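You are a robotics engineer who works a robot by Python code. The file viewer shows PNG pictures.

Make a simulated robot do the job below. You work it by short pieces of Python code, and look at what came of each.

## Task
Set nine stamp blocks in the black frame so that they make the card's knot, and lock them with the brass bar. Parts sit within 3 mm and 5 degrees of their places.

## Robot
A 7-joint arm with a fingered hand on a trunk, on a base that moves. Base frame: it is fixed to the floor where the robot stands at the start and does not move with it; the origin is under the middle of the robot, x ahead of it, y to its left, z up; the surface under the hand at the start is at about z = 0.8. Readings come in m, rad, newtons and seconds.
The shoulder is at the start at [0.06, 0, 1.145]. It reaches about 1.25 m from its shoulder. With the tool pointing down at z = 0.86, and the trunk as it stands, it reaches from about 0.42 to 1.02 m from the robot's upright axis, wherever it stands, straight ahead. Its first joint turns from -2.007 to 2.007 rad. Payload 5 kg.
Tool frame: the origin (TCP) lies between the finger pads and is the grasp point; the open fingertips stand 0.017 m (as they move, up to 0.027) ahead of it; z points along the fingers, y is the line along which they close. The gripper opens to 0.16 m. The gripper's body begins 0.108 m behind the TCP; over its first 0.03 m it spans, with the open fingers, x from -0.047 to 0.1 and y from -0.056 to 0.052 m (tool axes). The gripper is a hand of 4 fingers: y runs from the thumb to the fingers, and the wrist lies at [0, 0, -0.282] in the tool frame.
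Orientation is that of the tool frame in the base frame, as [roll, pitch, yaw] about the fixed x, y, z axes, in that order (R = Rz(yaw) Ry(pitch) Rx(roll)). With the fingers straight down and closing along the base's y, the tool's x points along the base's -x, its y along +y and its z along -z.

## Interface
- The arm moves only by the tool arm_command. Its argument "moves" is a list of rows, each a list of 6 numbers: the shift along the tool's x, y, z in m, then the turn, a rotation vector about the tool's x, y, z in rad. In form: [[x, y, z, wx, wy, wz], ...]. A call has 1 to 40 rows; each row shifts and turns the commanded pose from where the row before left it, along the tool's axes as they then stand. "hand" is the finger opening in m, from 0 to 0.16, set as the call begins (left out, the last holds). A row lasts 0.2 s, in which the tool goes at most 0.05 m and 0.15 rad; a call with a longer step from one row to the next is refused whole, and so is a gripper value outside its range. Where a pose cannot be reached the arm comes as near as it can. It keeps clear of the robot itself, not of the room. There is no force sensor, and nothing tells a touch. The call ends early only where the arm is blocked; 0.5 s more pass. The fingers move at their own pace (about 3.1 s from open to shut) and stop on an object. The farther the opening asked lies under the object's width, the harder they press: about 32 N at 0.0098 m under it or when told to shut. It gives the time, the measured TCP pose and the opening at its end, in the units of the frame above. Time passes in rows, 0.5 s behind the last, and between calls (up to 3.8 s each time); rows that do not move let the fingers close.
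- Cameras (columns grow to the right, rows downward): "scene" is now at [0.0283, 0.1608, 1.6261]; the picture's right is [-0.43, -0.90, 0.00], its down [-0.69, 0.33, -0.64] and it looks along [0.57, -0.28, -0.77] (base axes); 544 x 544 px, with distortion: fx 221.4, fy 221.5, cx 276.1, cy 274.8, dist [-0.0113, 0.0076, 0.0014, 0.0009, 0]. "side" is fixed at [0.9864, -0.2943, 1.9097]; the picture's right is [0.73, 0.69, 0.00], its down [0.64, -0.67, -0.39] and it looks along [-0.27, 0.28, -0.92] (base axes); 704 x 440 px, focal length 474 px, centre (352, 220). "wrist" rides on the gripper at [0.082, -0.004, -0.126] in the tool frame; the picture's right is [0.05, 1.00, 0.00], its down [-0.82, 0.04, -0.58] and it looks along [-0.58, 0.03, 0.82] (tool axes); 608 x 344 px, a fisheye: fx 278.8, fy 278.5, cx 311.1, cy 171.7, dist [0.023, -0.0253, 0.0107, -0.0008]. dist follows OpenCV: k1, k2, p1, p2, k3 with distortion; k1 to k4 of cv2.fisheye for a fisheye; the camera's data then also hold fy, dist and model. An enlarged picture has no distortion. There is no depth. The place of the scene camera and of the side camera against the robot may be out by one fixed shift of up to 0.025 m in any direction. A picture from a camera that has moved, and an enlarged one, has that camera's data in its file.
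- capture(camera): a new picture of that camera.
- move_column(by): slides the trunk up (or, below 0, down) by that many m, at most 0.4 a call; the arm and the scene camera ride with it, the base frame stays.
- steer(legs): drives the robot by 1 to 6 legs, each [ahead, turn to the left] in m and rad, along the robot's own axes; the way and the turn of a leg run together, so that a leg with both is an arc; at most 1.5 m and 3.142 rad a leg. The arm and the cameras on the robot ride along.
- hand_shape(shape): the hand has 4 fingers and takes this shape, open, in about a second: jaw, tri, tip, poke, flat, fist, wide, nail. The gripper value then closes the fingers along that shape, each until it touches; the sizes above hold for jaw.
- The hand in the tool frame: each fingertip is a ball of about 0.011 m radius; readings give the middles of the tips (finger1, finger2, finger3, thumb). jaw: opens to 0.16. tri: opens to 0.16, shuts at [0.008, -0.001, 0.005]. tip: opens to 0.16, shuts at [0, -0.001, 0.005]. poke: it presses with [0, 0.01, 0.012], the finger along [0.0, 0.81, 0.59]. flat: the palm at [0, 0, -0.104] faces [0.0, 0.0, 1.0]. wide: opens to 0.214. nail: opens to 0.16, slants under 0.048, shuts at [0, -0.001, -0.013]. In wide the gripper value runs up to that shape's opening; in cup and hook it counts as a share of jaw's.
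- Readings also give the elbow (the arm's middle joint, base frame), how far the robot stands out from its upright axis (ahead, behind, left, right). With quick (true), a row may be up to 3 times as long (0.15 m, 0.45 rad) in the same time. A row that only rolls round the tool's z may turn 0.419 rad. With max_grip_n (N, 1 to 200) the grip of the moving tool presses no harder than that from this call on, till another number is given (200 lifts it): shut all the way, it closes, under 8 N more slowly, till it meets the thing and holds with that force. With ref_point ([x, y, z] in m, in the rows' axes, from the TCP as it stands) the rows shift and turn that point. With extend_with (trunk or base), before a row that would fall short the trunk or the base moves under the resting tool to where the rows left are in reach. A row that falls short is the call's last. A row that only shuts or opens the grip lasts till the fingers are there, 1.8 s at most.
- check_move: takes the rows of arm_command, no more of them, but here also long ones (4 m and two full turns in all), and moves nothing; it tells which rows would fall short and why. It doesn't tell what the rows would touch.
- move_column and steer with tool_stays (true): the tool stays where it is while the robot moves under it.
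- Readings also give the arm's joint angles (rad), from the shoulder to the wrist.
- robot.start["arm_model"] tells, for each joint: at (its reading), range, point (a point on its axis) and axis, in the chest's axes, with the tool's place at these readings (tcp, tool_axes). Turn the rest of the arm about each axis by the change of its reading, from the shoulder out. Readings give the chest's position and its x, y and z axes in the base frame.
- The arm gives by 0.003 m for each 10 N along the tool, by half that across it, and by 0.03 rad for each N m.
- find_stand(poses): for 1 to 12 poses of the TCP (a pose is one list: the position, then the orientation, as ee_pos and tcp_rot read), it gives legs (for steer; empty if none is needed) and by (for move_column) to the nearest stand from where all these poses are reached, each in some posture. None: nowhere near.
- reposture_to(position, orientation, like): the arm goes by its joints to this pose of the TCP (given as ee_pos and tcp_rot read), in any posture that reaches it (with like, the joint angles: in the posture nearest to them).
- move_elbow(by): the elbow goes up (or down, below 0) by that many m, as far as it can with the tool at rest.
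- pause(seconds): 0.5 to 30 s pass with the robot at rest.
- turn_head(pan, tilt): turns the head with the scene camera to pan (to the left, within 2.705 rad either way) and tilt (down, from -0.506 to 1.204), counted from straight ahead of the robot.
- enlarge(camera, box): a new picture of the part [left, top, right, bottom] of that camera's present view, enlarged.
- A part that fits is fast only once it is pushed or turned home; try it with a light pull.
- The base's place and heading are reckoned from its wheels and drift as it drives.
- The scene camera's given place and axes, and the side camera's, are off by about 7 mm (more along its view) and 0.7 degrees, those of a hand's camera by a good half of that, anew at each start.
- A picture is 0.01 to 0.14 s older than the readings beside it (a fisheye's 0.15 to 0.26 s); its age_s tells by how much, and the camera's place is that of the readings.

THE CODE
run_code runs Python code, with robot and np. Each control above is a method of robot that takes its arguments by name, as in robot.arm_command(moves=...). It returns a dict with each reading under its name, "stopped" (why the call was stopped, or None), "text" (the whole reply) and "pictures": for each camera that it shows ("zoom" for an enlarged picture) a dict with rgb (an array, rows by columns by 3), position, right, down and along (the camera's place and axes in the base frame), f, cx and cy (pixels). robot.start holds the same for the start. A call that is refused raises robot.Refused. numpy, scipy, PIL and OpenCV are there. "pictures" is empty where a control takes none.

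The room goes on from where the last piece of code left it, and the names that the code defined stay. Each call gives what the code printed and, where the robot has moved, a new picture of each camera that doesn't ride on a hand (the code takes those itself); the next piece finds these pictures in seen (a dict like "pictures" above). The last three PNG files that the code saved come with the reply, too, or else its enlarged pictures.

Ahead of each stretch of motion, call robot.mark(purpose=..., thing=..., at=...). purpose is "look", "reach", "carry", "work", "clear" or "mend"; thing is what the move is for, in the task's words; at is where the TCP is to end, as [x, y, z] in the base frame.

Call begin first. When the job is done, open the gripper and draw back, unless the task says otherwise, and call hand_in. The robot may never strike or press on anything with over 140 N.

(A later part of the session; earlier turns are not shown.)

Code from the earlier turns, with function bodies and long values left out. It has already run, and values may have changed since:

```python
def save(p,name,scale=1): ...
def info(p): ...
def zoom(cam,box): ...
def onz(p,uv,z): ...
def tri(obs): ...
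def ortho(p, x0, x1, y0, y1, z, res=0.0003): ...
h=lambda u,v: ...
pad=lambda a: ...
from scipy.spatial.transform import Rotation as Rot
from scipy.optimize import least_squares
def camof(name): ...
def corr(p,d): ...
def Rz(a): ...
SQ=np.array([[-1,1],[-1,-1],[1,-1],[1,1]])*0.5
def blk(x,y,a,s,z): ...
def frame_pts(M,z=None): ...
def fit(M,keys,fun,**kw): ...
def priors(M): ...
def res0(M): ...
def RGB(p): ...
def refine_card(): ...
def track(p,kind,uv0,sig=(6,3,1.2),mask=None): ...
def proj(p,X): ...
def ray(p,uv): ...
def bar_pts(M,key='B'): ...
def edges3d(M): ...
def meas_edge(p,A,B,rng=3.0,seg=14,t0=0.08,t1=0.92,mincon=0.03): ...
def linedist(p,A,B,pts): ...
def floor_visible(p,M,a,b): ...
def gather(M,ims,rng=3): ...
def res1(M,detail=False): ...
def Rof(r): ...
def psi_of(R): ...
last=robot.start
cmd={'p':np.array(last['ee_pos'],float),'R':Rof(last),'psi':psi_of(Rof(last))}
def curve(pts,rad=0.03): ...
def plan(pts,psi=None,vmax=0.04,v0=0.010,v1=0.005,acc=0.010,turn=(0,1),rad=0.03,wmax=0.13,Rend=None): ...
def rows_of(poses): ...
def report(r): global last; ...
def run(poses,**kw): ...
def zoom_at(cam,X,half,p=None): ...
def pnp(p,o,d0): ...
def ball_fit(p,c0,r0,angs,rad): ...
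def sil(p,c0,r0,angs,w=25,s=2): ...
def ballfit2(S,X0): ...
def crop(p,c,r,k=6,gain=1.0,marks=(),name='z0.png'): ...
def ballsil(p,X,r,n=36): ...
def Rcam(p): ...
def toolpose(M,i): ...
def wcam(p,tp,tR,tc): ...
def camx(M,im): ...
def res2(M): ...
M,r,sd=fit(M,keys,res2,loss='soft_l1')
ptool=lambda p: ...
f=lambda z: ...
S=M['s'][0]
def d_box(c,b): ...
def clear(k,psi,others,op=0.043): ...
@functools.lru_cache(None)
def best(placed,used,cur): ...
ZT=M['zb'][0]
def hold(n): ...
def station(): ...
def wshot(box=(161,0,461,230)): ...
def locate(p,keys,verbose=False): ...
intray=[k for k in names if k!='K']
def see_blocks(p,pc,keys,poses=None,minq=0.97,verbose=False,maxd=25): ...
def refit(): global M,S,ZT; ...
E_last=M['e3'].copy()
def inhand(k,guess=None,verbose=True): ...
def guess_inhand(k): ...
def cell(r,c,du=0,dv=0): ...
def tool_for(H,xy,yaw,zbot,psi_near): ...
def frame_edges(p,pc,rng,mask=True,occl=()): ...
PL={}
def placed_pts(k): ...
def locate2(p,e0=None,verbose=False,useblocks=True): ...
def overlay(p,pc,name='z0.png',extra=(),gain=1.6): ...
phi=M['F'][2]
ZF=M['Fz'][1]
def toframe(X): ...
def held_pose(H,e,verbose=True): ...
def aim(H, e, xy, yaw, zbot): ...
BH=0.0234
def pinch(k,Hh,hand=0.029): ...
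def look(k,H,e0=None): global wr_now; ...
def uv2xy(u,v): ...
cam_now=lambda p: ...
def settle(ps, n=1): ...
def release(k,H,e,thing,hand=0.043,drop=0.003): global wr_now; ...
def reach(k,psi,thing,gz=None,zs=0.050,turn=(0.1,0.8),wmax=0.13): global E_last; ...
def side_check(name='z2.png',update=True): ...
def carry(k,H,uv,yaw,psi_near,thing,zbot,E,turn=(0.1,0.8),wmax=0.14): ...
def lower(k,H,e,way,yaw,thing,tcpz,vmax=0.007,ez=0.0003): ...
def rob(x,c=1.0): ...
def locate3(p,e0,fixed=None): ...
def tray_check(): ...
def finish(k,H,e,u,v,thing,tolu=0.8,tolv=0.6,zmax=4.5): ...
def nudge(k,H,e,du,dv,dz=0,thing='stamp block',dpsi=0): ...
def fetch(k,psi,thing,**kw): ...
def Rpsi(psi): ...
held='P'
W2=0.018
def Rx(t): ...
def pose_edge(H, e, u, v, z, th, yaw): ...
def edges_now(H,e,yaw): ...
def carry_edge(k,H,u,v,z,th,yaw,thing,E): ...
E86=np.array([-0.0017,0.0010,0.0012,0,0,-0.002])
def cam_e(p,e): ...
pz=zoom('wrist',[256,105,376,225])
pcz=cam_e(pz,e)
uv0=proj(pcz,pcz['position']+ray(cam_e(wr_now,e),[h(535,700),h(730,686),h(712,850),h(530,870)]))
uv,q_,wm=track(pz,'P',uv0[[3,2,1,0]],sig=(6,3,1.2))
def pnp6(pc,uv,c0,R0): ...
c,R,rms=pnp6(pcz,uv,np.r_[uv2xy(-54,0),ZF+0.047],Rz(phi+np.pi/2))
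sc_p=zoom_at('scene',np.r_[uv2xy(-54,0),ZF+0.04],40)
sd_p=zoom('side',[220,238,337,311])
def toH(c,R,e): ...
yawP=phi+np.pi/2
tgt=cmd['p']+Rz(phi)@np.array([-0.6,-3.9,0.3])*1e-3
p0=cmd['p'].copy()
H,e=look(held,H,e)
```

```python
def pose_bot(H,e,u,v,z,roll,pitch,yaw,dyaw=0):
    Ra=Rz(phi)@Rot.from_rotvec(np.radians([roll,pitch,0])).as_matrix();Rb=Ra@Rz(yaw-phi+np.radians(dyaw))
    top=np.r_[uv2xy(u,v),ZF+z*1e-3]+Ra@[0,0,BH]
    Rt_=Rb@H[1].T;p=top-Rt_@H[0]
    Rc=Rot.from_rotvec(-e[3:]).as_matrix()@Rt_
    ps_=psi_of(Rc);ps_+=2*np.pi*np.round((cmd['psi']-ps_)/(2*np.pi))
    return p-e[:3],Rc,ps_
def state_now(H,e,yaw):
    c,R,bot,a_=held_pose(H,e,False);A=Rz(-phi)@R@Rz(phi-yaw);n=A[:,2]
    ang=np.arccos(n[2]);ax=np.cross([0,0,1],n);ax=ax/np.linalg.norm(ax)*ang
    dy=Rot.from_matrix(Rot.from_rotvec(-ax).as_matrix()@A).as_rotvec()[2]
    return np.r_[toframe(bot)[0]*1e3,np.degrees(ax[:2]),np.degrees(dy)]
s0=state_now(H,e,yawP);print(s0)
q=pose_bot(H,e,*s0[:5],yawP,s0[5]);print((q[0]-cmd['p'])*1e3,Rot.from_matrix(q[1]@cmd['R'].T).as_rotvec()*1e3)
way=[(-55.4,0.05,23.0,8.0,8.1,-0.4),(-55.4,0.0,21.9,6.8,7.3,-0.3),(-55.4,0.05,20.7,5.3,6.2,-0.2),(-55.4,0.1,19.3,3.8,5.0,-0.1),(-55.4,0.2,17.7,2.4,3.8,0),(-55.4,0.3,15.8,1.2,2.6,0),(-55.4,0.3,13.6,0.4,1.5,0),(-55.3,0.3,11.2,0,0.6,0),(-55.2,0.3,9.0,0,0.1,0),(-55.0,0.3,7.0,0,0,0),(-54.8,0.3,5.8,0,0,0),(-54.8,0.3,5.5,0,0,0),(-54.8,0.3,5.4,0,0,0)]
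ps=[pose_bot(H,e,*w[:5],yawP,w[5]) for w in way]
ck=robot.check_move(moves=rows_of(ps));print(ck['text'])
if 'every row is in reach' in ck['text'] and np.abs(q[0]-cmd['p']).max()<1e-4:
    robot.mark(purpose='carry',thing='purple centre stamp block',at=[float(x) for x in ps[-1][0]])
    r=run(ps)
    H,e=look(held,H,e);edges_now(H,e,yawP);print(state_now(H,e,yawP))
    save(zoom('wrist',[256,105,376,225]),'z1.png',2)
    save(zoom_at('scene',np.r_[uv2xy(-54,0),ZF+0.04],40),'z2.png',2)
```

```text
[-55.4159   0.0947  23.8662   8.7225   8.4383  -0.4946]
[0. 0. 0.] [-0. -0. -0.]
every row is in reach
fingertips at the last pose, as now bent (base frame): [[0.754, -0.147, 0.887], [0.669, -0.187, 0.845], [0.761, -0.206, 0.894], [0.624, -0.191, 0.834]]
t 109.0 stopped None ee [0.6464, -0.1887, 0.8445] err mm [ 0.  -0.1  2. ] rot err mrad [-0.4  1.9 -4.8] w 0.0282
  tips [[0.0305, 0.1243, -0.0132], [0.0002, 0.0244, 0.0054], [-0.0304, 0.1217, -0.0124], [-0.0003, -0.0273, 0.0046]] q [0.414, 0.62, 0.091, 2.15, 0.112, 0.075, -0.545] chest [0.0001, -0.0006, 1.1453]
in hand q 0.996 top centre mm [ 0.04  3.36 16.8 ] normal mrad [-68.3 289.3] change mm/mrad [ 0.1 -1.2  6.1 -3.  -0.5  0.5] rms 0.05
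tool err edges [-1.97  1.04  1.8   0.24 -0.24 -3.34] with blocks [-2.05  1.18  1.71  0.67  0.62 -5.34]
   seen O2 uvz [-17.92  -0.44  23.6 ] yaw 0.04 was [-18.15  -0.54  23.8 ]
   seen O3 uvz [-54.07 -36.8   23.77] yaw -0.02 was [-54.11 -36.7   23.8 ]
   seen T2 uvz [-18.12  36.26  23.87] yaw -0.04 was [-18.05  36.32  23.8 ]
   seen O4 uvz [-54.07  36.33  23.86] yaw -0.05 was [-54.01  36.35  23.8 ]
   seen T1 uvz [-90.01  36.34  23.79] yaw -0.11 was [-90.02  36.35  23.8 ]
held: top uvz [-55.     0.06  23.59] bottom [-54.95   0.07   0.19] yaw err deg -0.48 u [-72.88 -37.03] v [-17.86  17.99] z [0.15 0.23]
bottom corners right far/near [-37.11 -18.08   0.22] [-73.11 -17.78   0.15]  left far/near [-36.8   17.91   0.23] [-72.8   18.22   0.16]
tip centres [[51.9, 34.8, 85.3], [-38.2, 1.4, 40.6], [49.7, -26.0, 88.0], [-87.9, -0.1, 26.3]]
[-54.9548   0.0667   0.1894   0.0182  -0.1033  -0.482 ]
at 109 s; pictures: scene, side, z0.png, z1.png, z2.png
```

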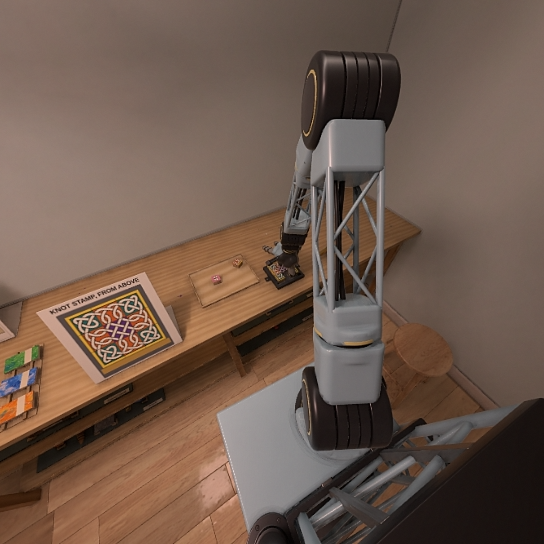

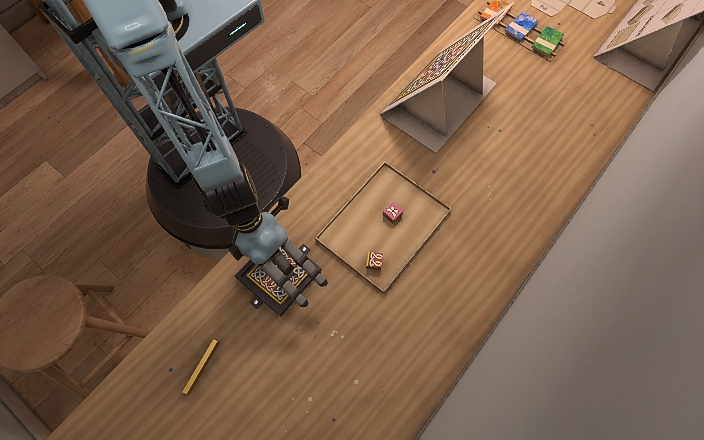

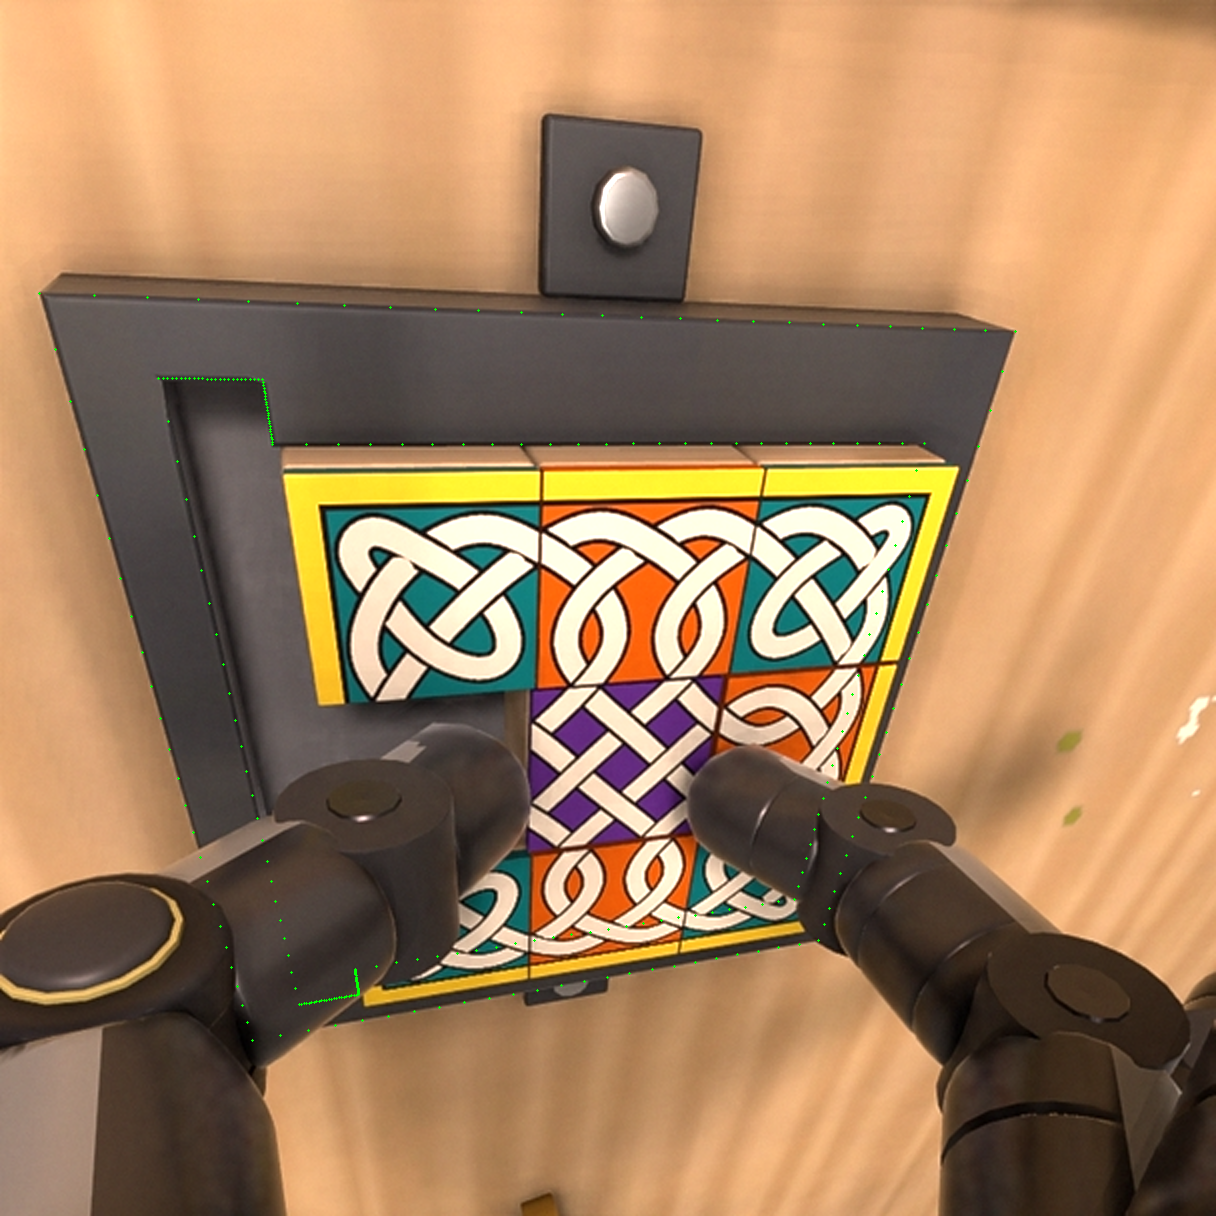

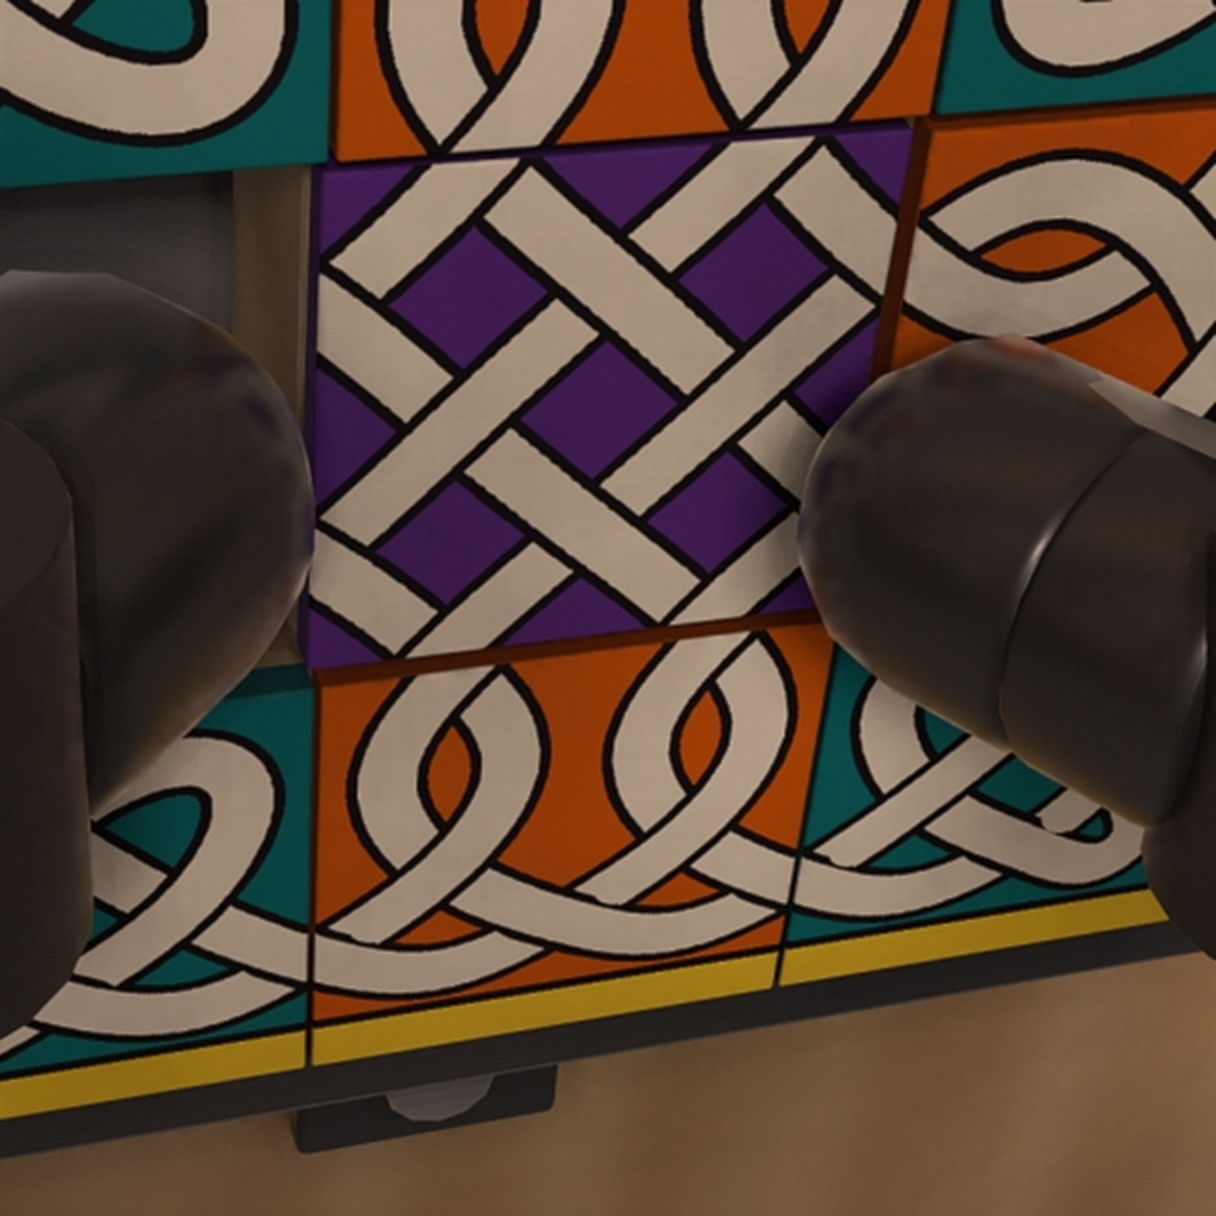

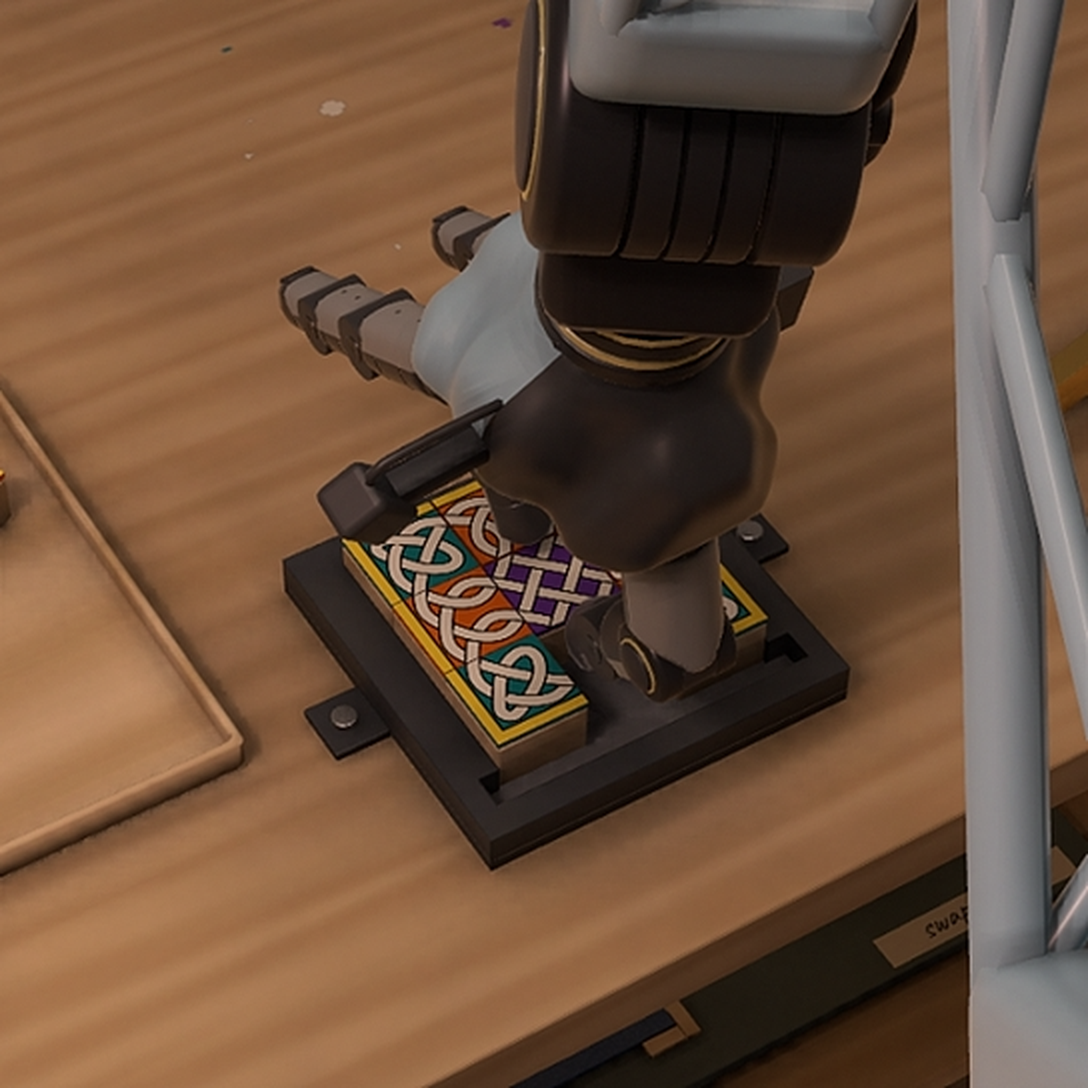

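```python
c,R,bot,a_=held_pose(H,e,False);PL['P']=np.r_[c[:2],a_,c[2]]
tray_check()
TILT=Rot.from_rotvec([np.radians(-3),0,0]).as_matrix()
E_tray=np.array([-0.0006,0.0003,0.0007,0,0,0]);GZ=0.0040
def reach(k,psi,thing,gz=None,zs=0.050,turn=(0.1,0.8),wmax=0.13,hand=None):
    global E_last
    gz=GZ if gz is None else gz
    tgt=np.r_[M[k][:2],ZT+gz]-E_tray[:3];zc_=ZT+zs
    ps=plan([np.r_[cmd['p'][:2],zc_],np.r_[tgt[:2],zc_],tgt],psi,vmax=0.045,v0=0.010,v1=0.003,acc=0.005,rad=[0.020,0.020],turn=turn,wmax=wmax)
    robot.mark(purpose='reach',thing=thing,at=[float(x) for x in tgt])
    r=run(settle(ps,1),**({} if hand is None else dict(hand=hand)));E_last=E_tray.copy()
    p=wshot();e,o=locate(p,intray)
    tp,tR=cmd['p']+e[:3],Rot.from_rotvec(e[3:]).as_matrix()@cmd['R']
    G=(tR.T@(np.r_[M[k][:2],ZT]-tp),tR.T@Rz(M[k][2]))
    Hh=inhand(k,G);save(p,'z0.png',2)
    return Hh,True
held='O1'
H,ok=fetch(held,M[held][2]-np.pi/2,'orange edge stamp block',zs=0.056,turn=(0.15,0.8),hand=0.043)
print(ok)
```

```text
tray O1 [-0.   0.   0.2];
t 112.3 stopped None ee [0.7925, -0.0093, 0.8343] err mm [-0.4  0.9  2.5] rot err mrad [ 1.2  1.8 -5.6] w 0.0422
  tips [[0.0302, 0.1225, -0.0127], [0.0001, 0.0319, 0.0067], [-0.0304, 0.1217, -0.0124], [0.0002, -0.0342, 0.004]] q [0.082, 0.838, 0.08, 1.628, -0.047, 0.641, -0.607] chest [0.0, -0.0, 1.1454]
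tool err mm/mrad [-2.03 -0.34  2.06 -0.2   1.74 -5.87] rms 0.12 ['O1']
in hand q 0.993 top centre mm [-0.41  1.2   5.68] normal mrad [ 2.4 47.5] change mm/mrad [-0.1 -0.1  0.2 -3.3 -1.5 -1. ] rms 0.07
True
t 113.4 stopped None ee [0.7926, -0.0093, 0.8342] err mm [-0.3  0.9  2.4] rot err mrad [ 1.2  1.8 -5.6] w 0.0332
  tips [[0.0304, 0.1067, -0.0017], [0.0003, 0.0261, 0.0062], [-0.0306, 0.1076, -0.0009], [-0.0003, -0.0291, 0.0038]] q [0.082, 0.836, 0.08, 1.628, -0.047, 0.641, -0.607] chest [0.0001, -0.0, 1.1454]
in hand q 0.991 top centre mm [-0.55  0.34  5.27] normal mrad [-0.1 45.9] change mm/mrad [-0.1 -0.9  1.3 -1.6  2.4  0.7] rms 0.09
   side O2 uv [-18.08  -0.24] yaw -0.02 was [-18.15  -0.54  23.8 ]
   side T4 uv [-18.14 -36.65] yaw 0.01 was [-18.14 -36.65  23.8 ]
   side O3 uv [-54.12 -36.74] yaw -0.02 was [-54.11 -36.7   23.8 ]
   side T3 uv [-90.1  -36.74] yaw -0.03 was [-90.09 -36.74  23.8 ]
   side T2 uv [-18.05  36.33] yaw -0.02 was [-18.05  36.32  23.8 ]
   side O4 uv [-54.02  36.36] yaw -0.02 was [-54.01  36.35  23.8 ]
   side T1 uv [-90.01  36.35] yaw -0.02 was [-90.02  36.35  23.8 ]
   side P uv [-54.99   0.17] yaw -0.48 was [-55.     0.06  23.59]
True
at 113 s; pictures: scene, side, z0.png, z1.png, z2.png
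```

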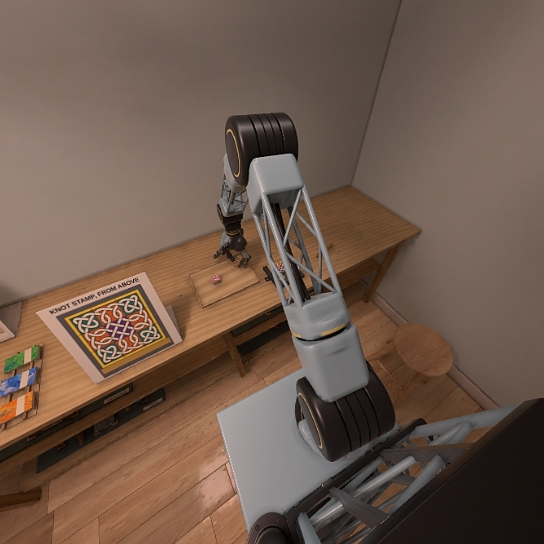

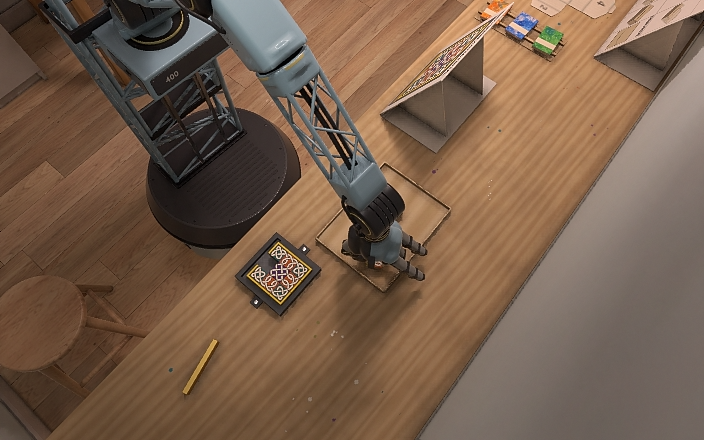

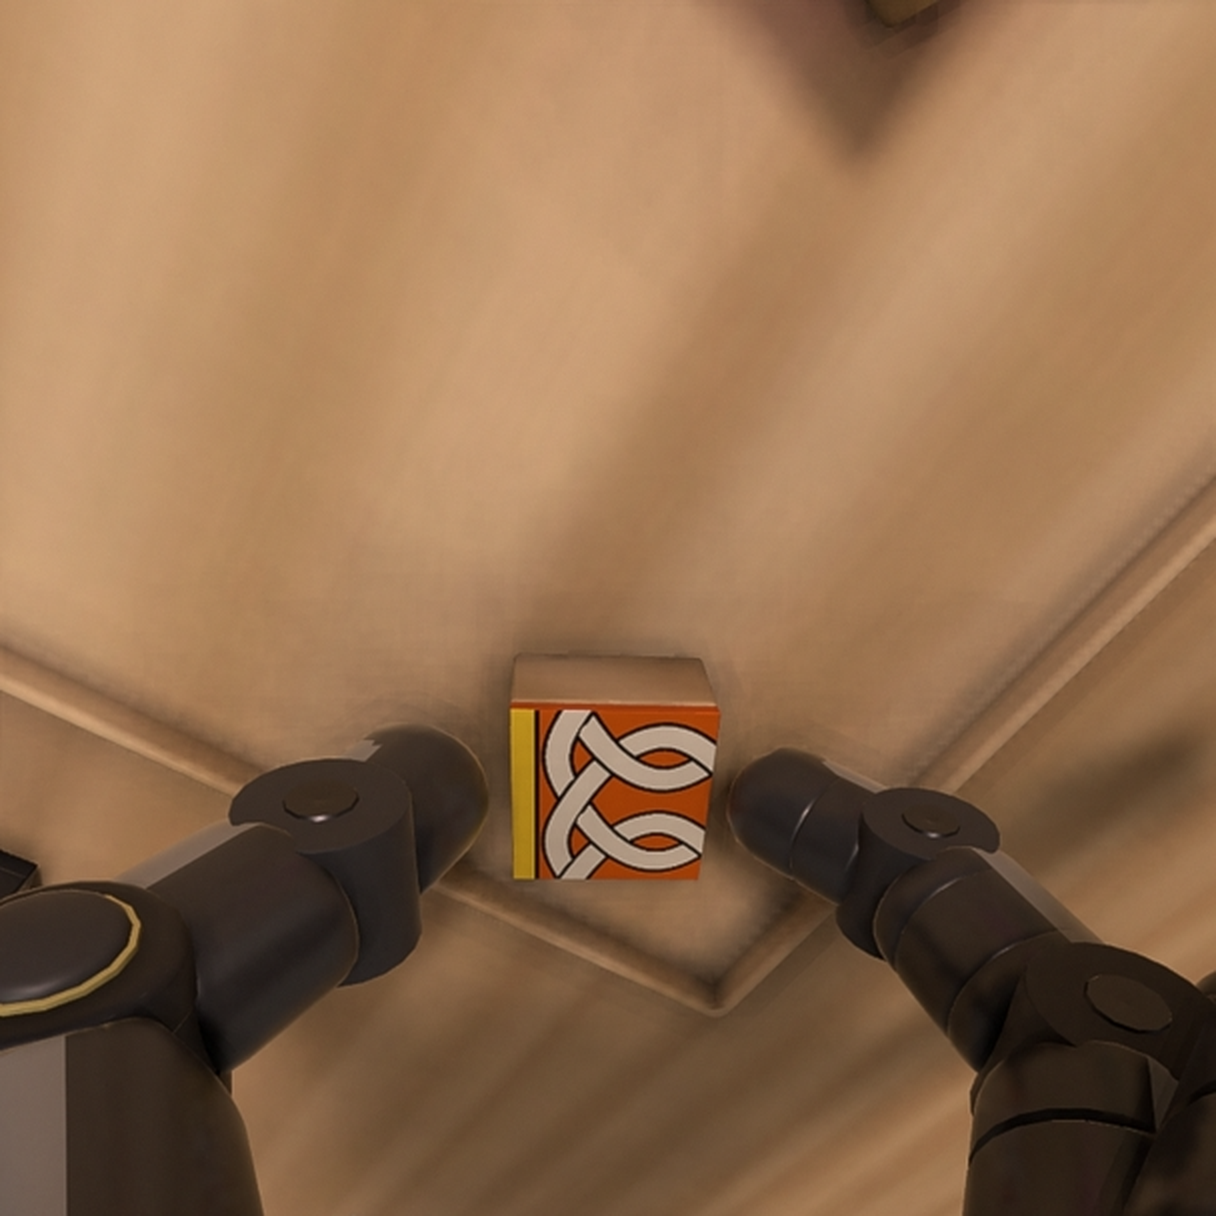

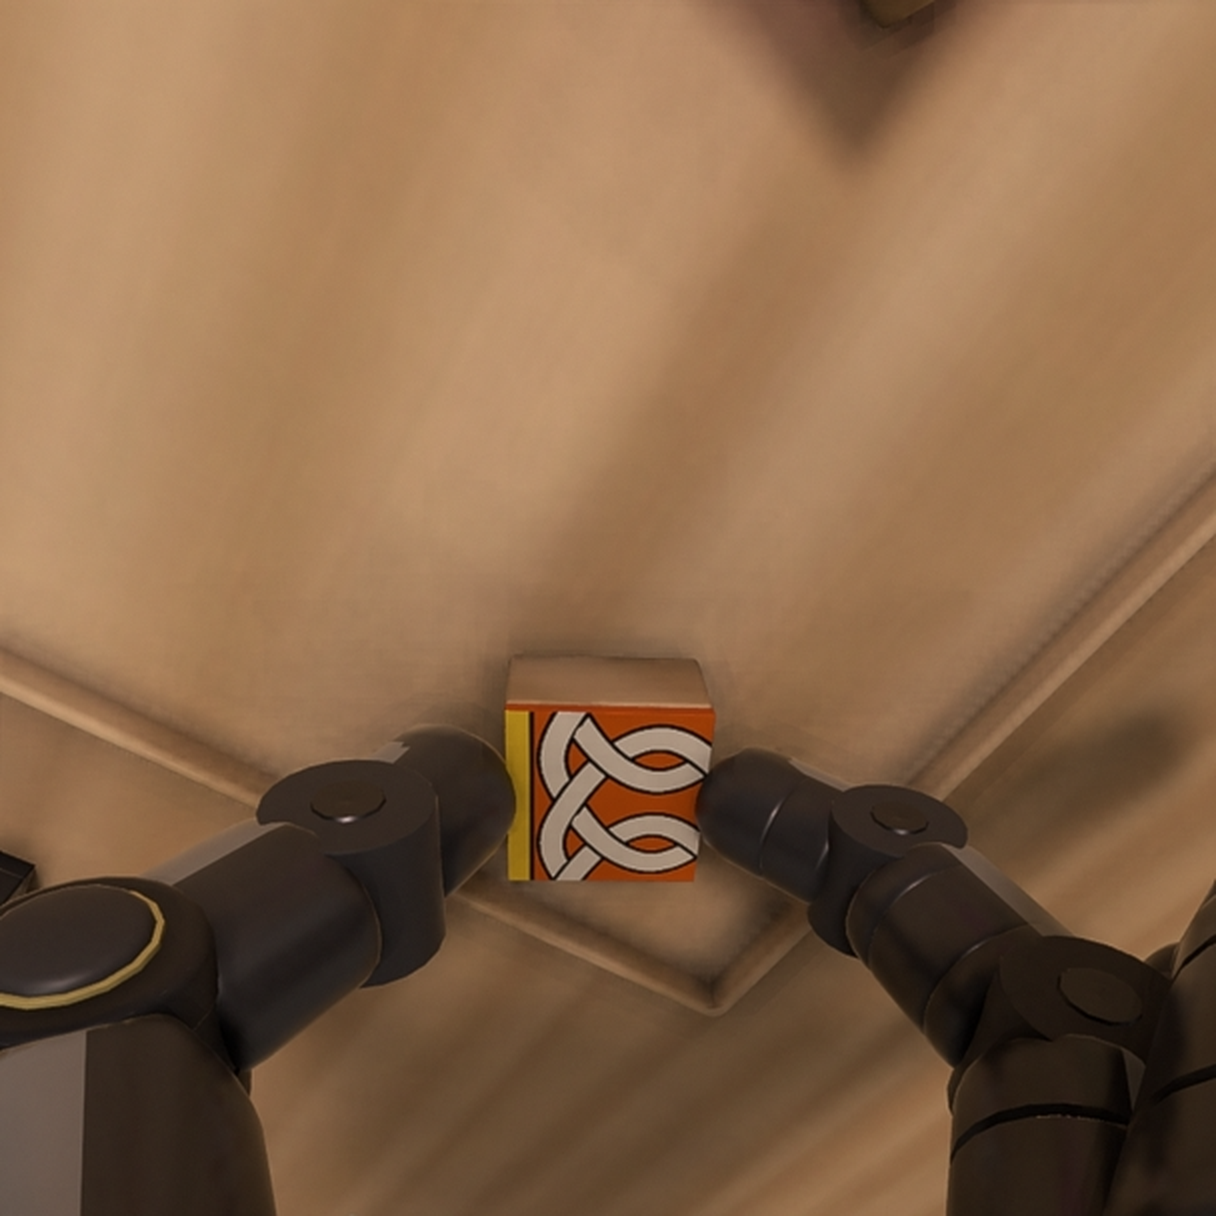

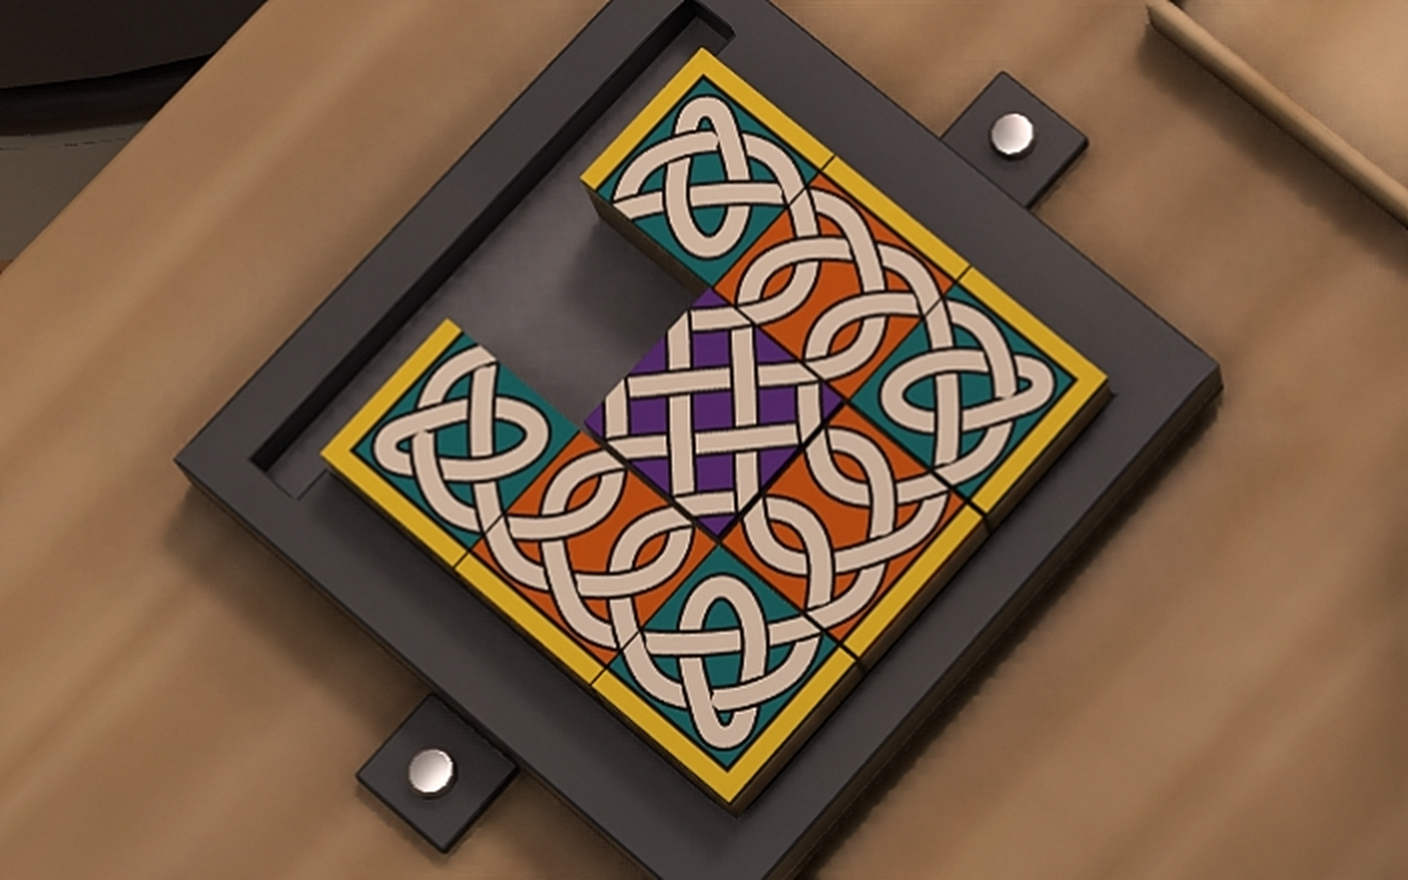

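```python
intray.remove(held);E86=np.array([-0.0013,0.0011,0.0013,0,0,0.0])
yawO=phi
H,e=carry_edge(held,H,-93.6,-16.3,26.8,5,yawO,'orange edge stamp block',E86)
print(state_now(H,e,yawO))
```

```text
18 rows [ 0.6147 -0.1923  0.8613] -86.1
t 118.1 stopped None ee [0.6154, -0.1923, 0.8638] err mm [ 0.7 -0.   2.5] rot err mrad [ 1.6  2.9 -2.6] w 0.0321
  tips [[0.03, 0.1028, 0.0009], [0.0003, 0.0261, 0.0062], [-0.0294, 0.1035, 0.0012], [0.0006, -0.0275, 0.0034]] q [0.417, 0.62, 0.044, 2.018, 0.152, 0.508, -0.579] chest [0.0001, 0.0001, 1.1454]
in hand q 0.991 top centre mm [-0.55  0.9   5.6 ] normal mrad [ 0. 54.] change mm/mrad [ 0.   0.6  0.3  8.1 -0.1  0.5] rms 0.07
tool err edges [-2.26  0.67  0.6   0.07  0.16 -1.11] with blocks [-2.24  0.81  0.91 -0.9   1.69 -1.91]
   seen O2 uvz [-18.05  -0.25  23.78] yaw 0.04 was [-18.08  -0.24  23.8 ]
   seen T2 uvz [-18.17  36.34  24.02] yaw -0.01 was [-18.05  36.33  23.8 ]
   seen O4 uvz [-54.05  36.34  23.8 ] yaw 0.0 was [-54.02  36.36  23.8 ]
   seen T1 uvz [-89.99  36.31  23.64] yaw -0.01 was [-90.01  36.35  23.8 ]
   seen P uvz [-54.87   0.1   23.47] yaw -0.44 was [-54.99   0.17  23.8 ]
held: top uvz [-94.    -0.6   50.98] bottom [-94.23   1.42  27.67] yaw err deg -0.12 u [-112.05  -76.41] v [-16.32  19.16] z [25.96 29.38]
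bottom corners right far/near [-76.27 -16.55  25.94] [-112.27  -16.49   26.29]  left far/near [-76.18  19.32  29.05] [-112.18   19.38   29.4 ]
tip centres [[7.8, 28.2, 62.7], [-68.8, -0.0, 51.6], [8.1, -31.0, 57.3], [-122.5, 0.7, 52.0]]
[-94.2274   1.4166  27.6703   4.9532   0.5558  -0.1212]
at 118 s; pictures: scene, side, z0.png
```

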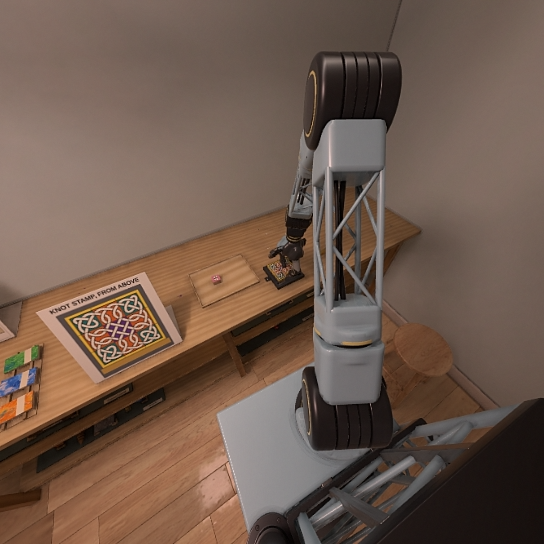

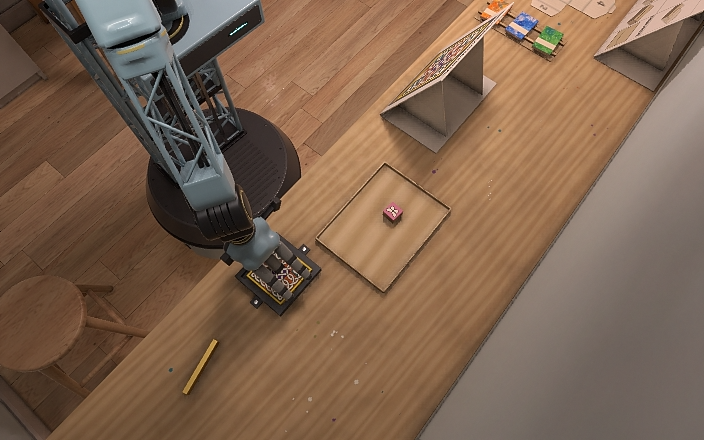

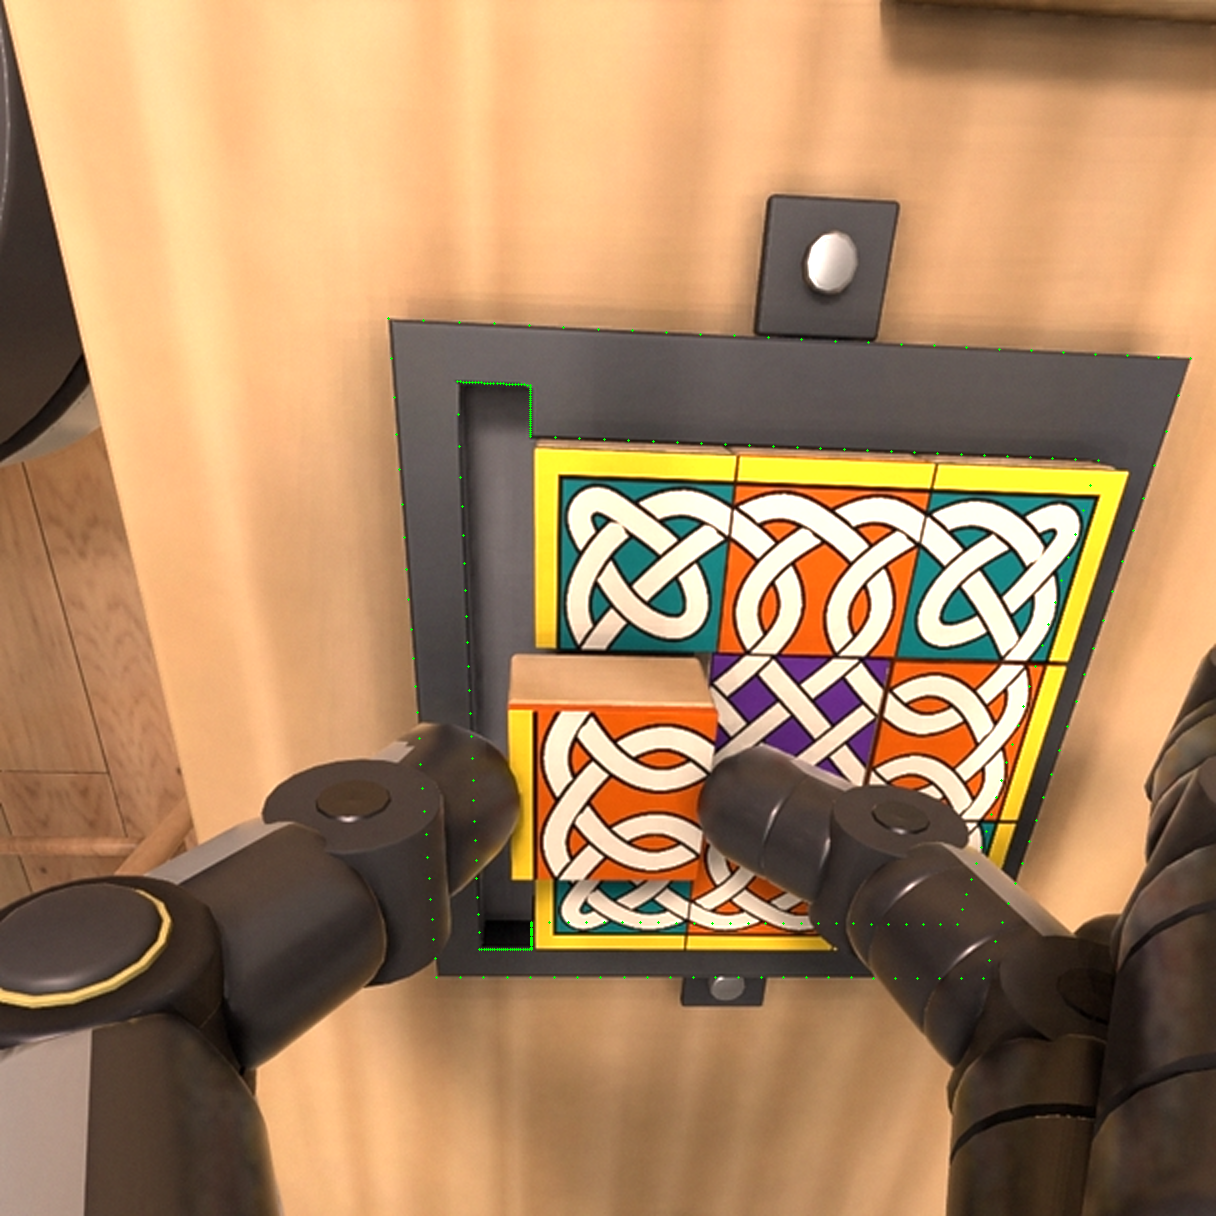

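```python
way=[(-94.0,0.9,26.0,5,0.4,-0.1),(-93.8,0.4,24.6,5,0.2,0),(-93.6,-0.5,23.6,5,0,0),(-93.4,-0.55,22.4,5,0,0),(-93.2,-0.45,21.0,4.5,0,0),(-93,-0.3,19.2,3.3,0,0),(-92.6,-0.1,17.2,1.9,0,0),(-92.0,0.1,15.4,0.8,0,0),(-91.2,0.1,14.0,0.2,0,0),(-90.4,0.1,13.1,0,0,0),(-90.1,0.1,12.9,0,0,0),(-90.0,0.1,12.85,0,0,0)]
ps=[pose_bot(H,e,*w[:5],yawO,w[5]) for w in way]
robot.mark(purpose='carry',thing='orange edge stamp block',at=[float(x) for x in ps[-1][0]])
r=run(ps)
H,e=look(held,H,e);edges_now(H,e,yawO);s1=state_now(H,e,yawO);print(s1)
save(zoom_at('scene',np.r_[uv2xy(-80,0),ZF+0.03],40),'z2.png',2)
```

```text
t 120.8 stopped None ee [0.6193, -0.1899, 0.8485] err mm [0.7 0.9 2. ] rot err mrad [ 1.   2.3 -7.3] w 0.0318
  tips [[0.03, 0.1028, 0.0009], [0.0003, 0.0261, 0.0062], [-0.0294, 0.1035, 0.0012], [0.0, -0.0284, 0.004]] q [0.312, 0.634, -0.033, 2.04, 0.103, 0.422, -0.497] chest [0.0, -0.0, 1.1454]
in hand q 0.986 top centre mm [-0.64  0.62  5.79] normal mrad [14.2 58.7] change mm/mrad [ -0.1  -0.3   0.2   4.8 -14.1  -1.8] rms 0.08
tool err edges [-1.74 -0.12  1.05  0.13 -0.07 -2.43] with blocks [-1.88  1.29  1.21  0.26  2.56 -5.13]
   seen O2 uvz [-18.02  -0.25  23.88] yaw -0.03 was [-18.08  -0.24  23.8 ]
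   seen O3 uvz [-54.12 -36.41  24.07] yaw -0.24 was [-54.12 -36.74  23.8 ]
   seen T3 uvz [-90.04 -36.88  23.65] yaw 0.07 was [-90.1  -36.74  23.8 ]
   seen T2 uvz [-18.16  36.33  23.95] yaw 0.0 was [-18.05  36.33  23.8 ]
   seen O4 uvz [-54.08  36.34  23.83] yaw -0.04 was [-54.02  36.36  23.8 ]
   seen T1 uvz [-90.03  36.39  23.82] yaw -0.08 was [-90.01  36.35  23.8 ]
held: top uvz [-89.88   0.46  36.36] bottom [-90.01   0.16  12.96] yaw err deg -0.13 u [-107.83  -72.19] v [-17.66  17.98] z [12.63 13.29]
bottom corners right far/near [-72.05 -17.88  13.09] [-108.05  -17.8    13.29]  left far/near [-71.97  18.12  12.63] [-107.97   18.2    12.83]
tip centres [[12.2, 30.2, 46.7], [-64.4, 1.2, 37.3], [12.4, -29.2, 46.4], [-118.9, 1.4, 36.6]]
[-90.0105   0.1603  12.9587  -0.739    0.3238  -0.1277]
at 121 s; pictures: scene, side, z0.png, z2.png
```

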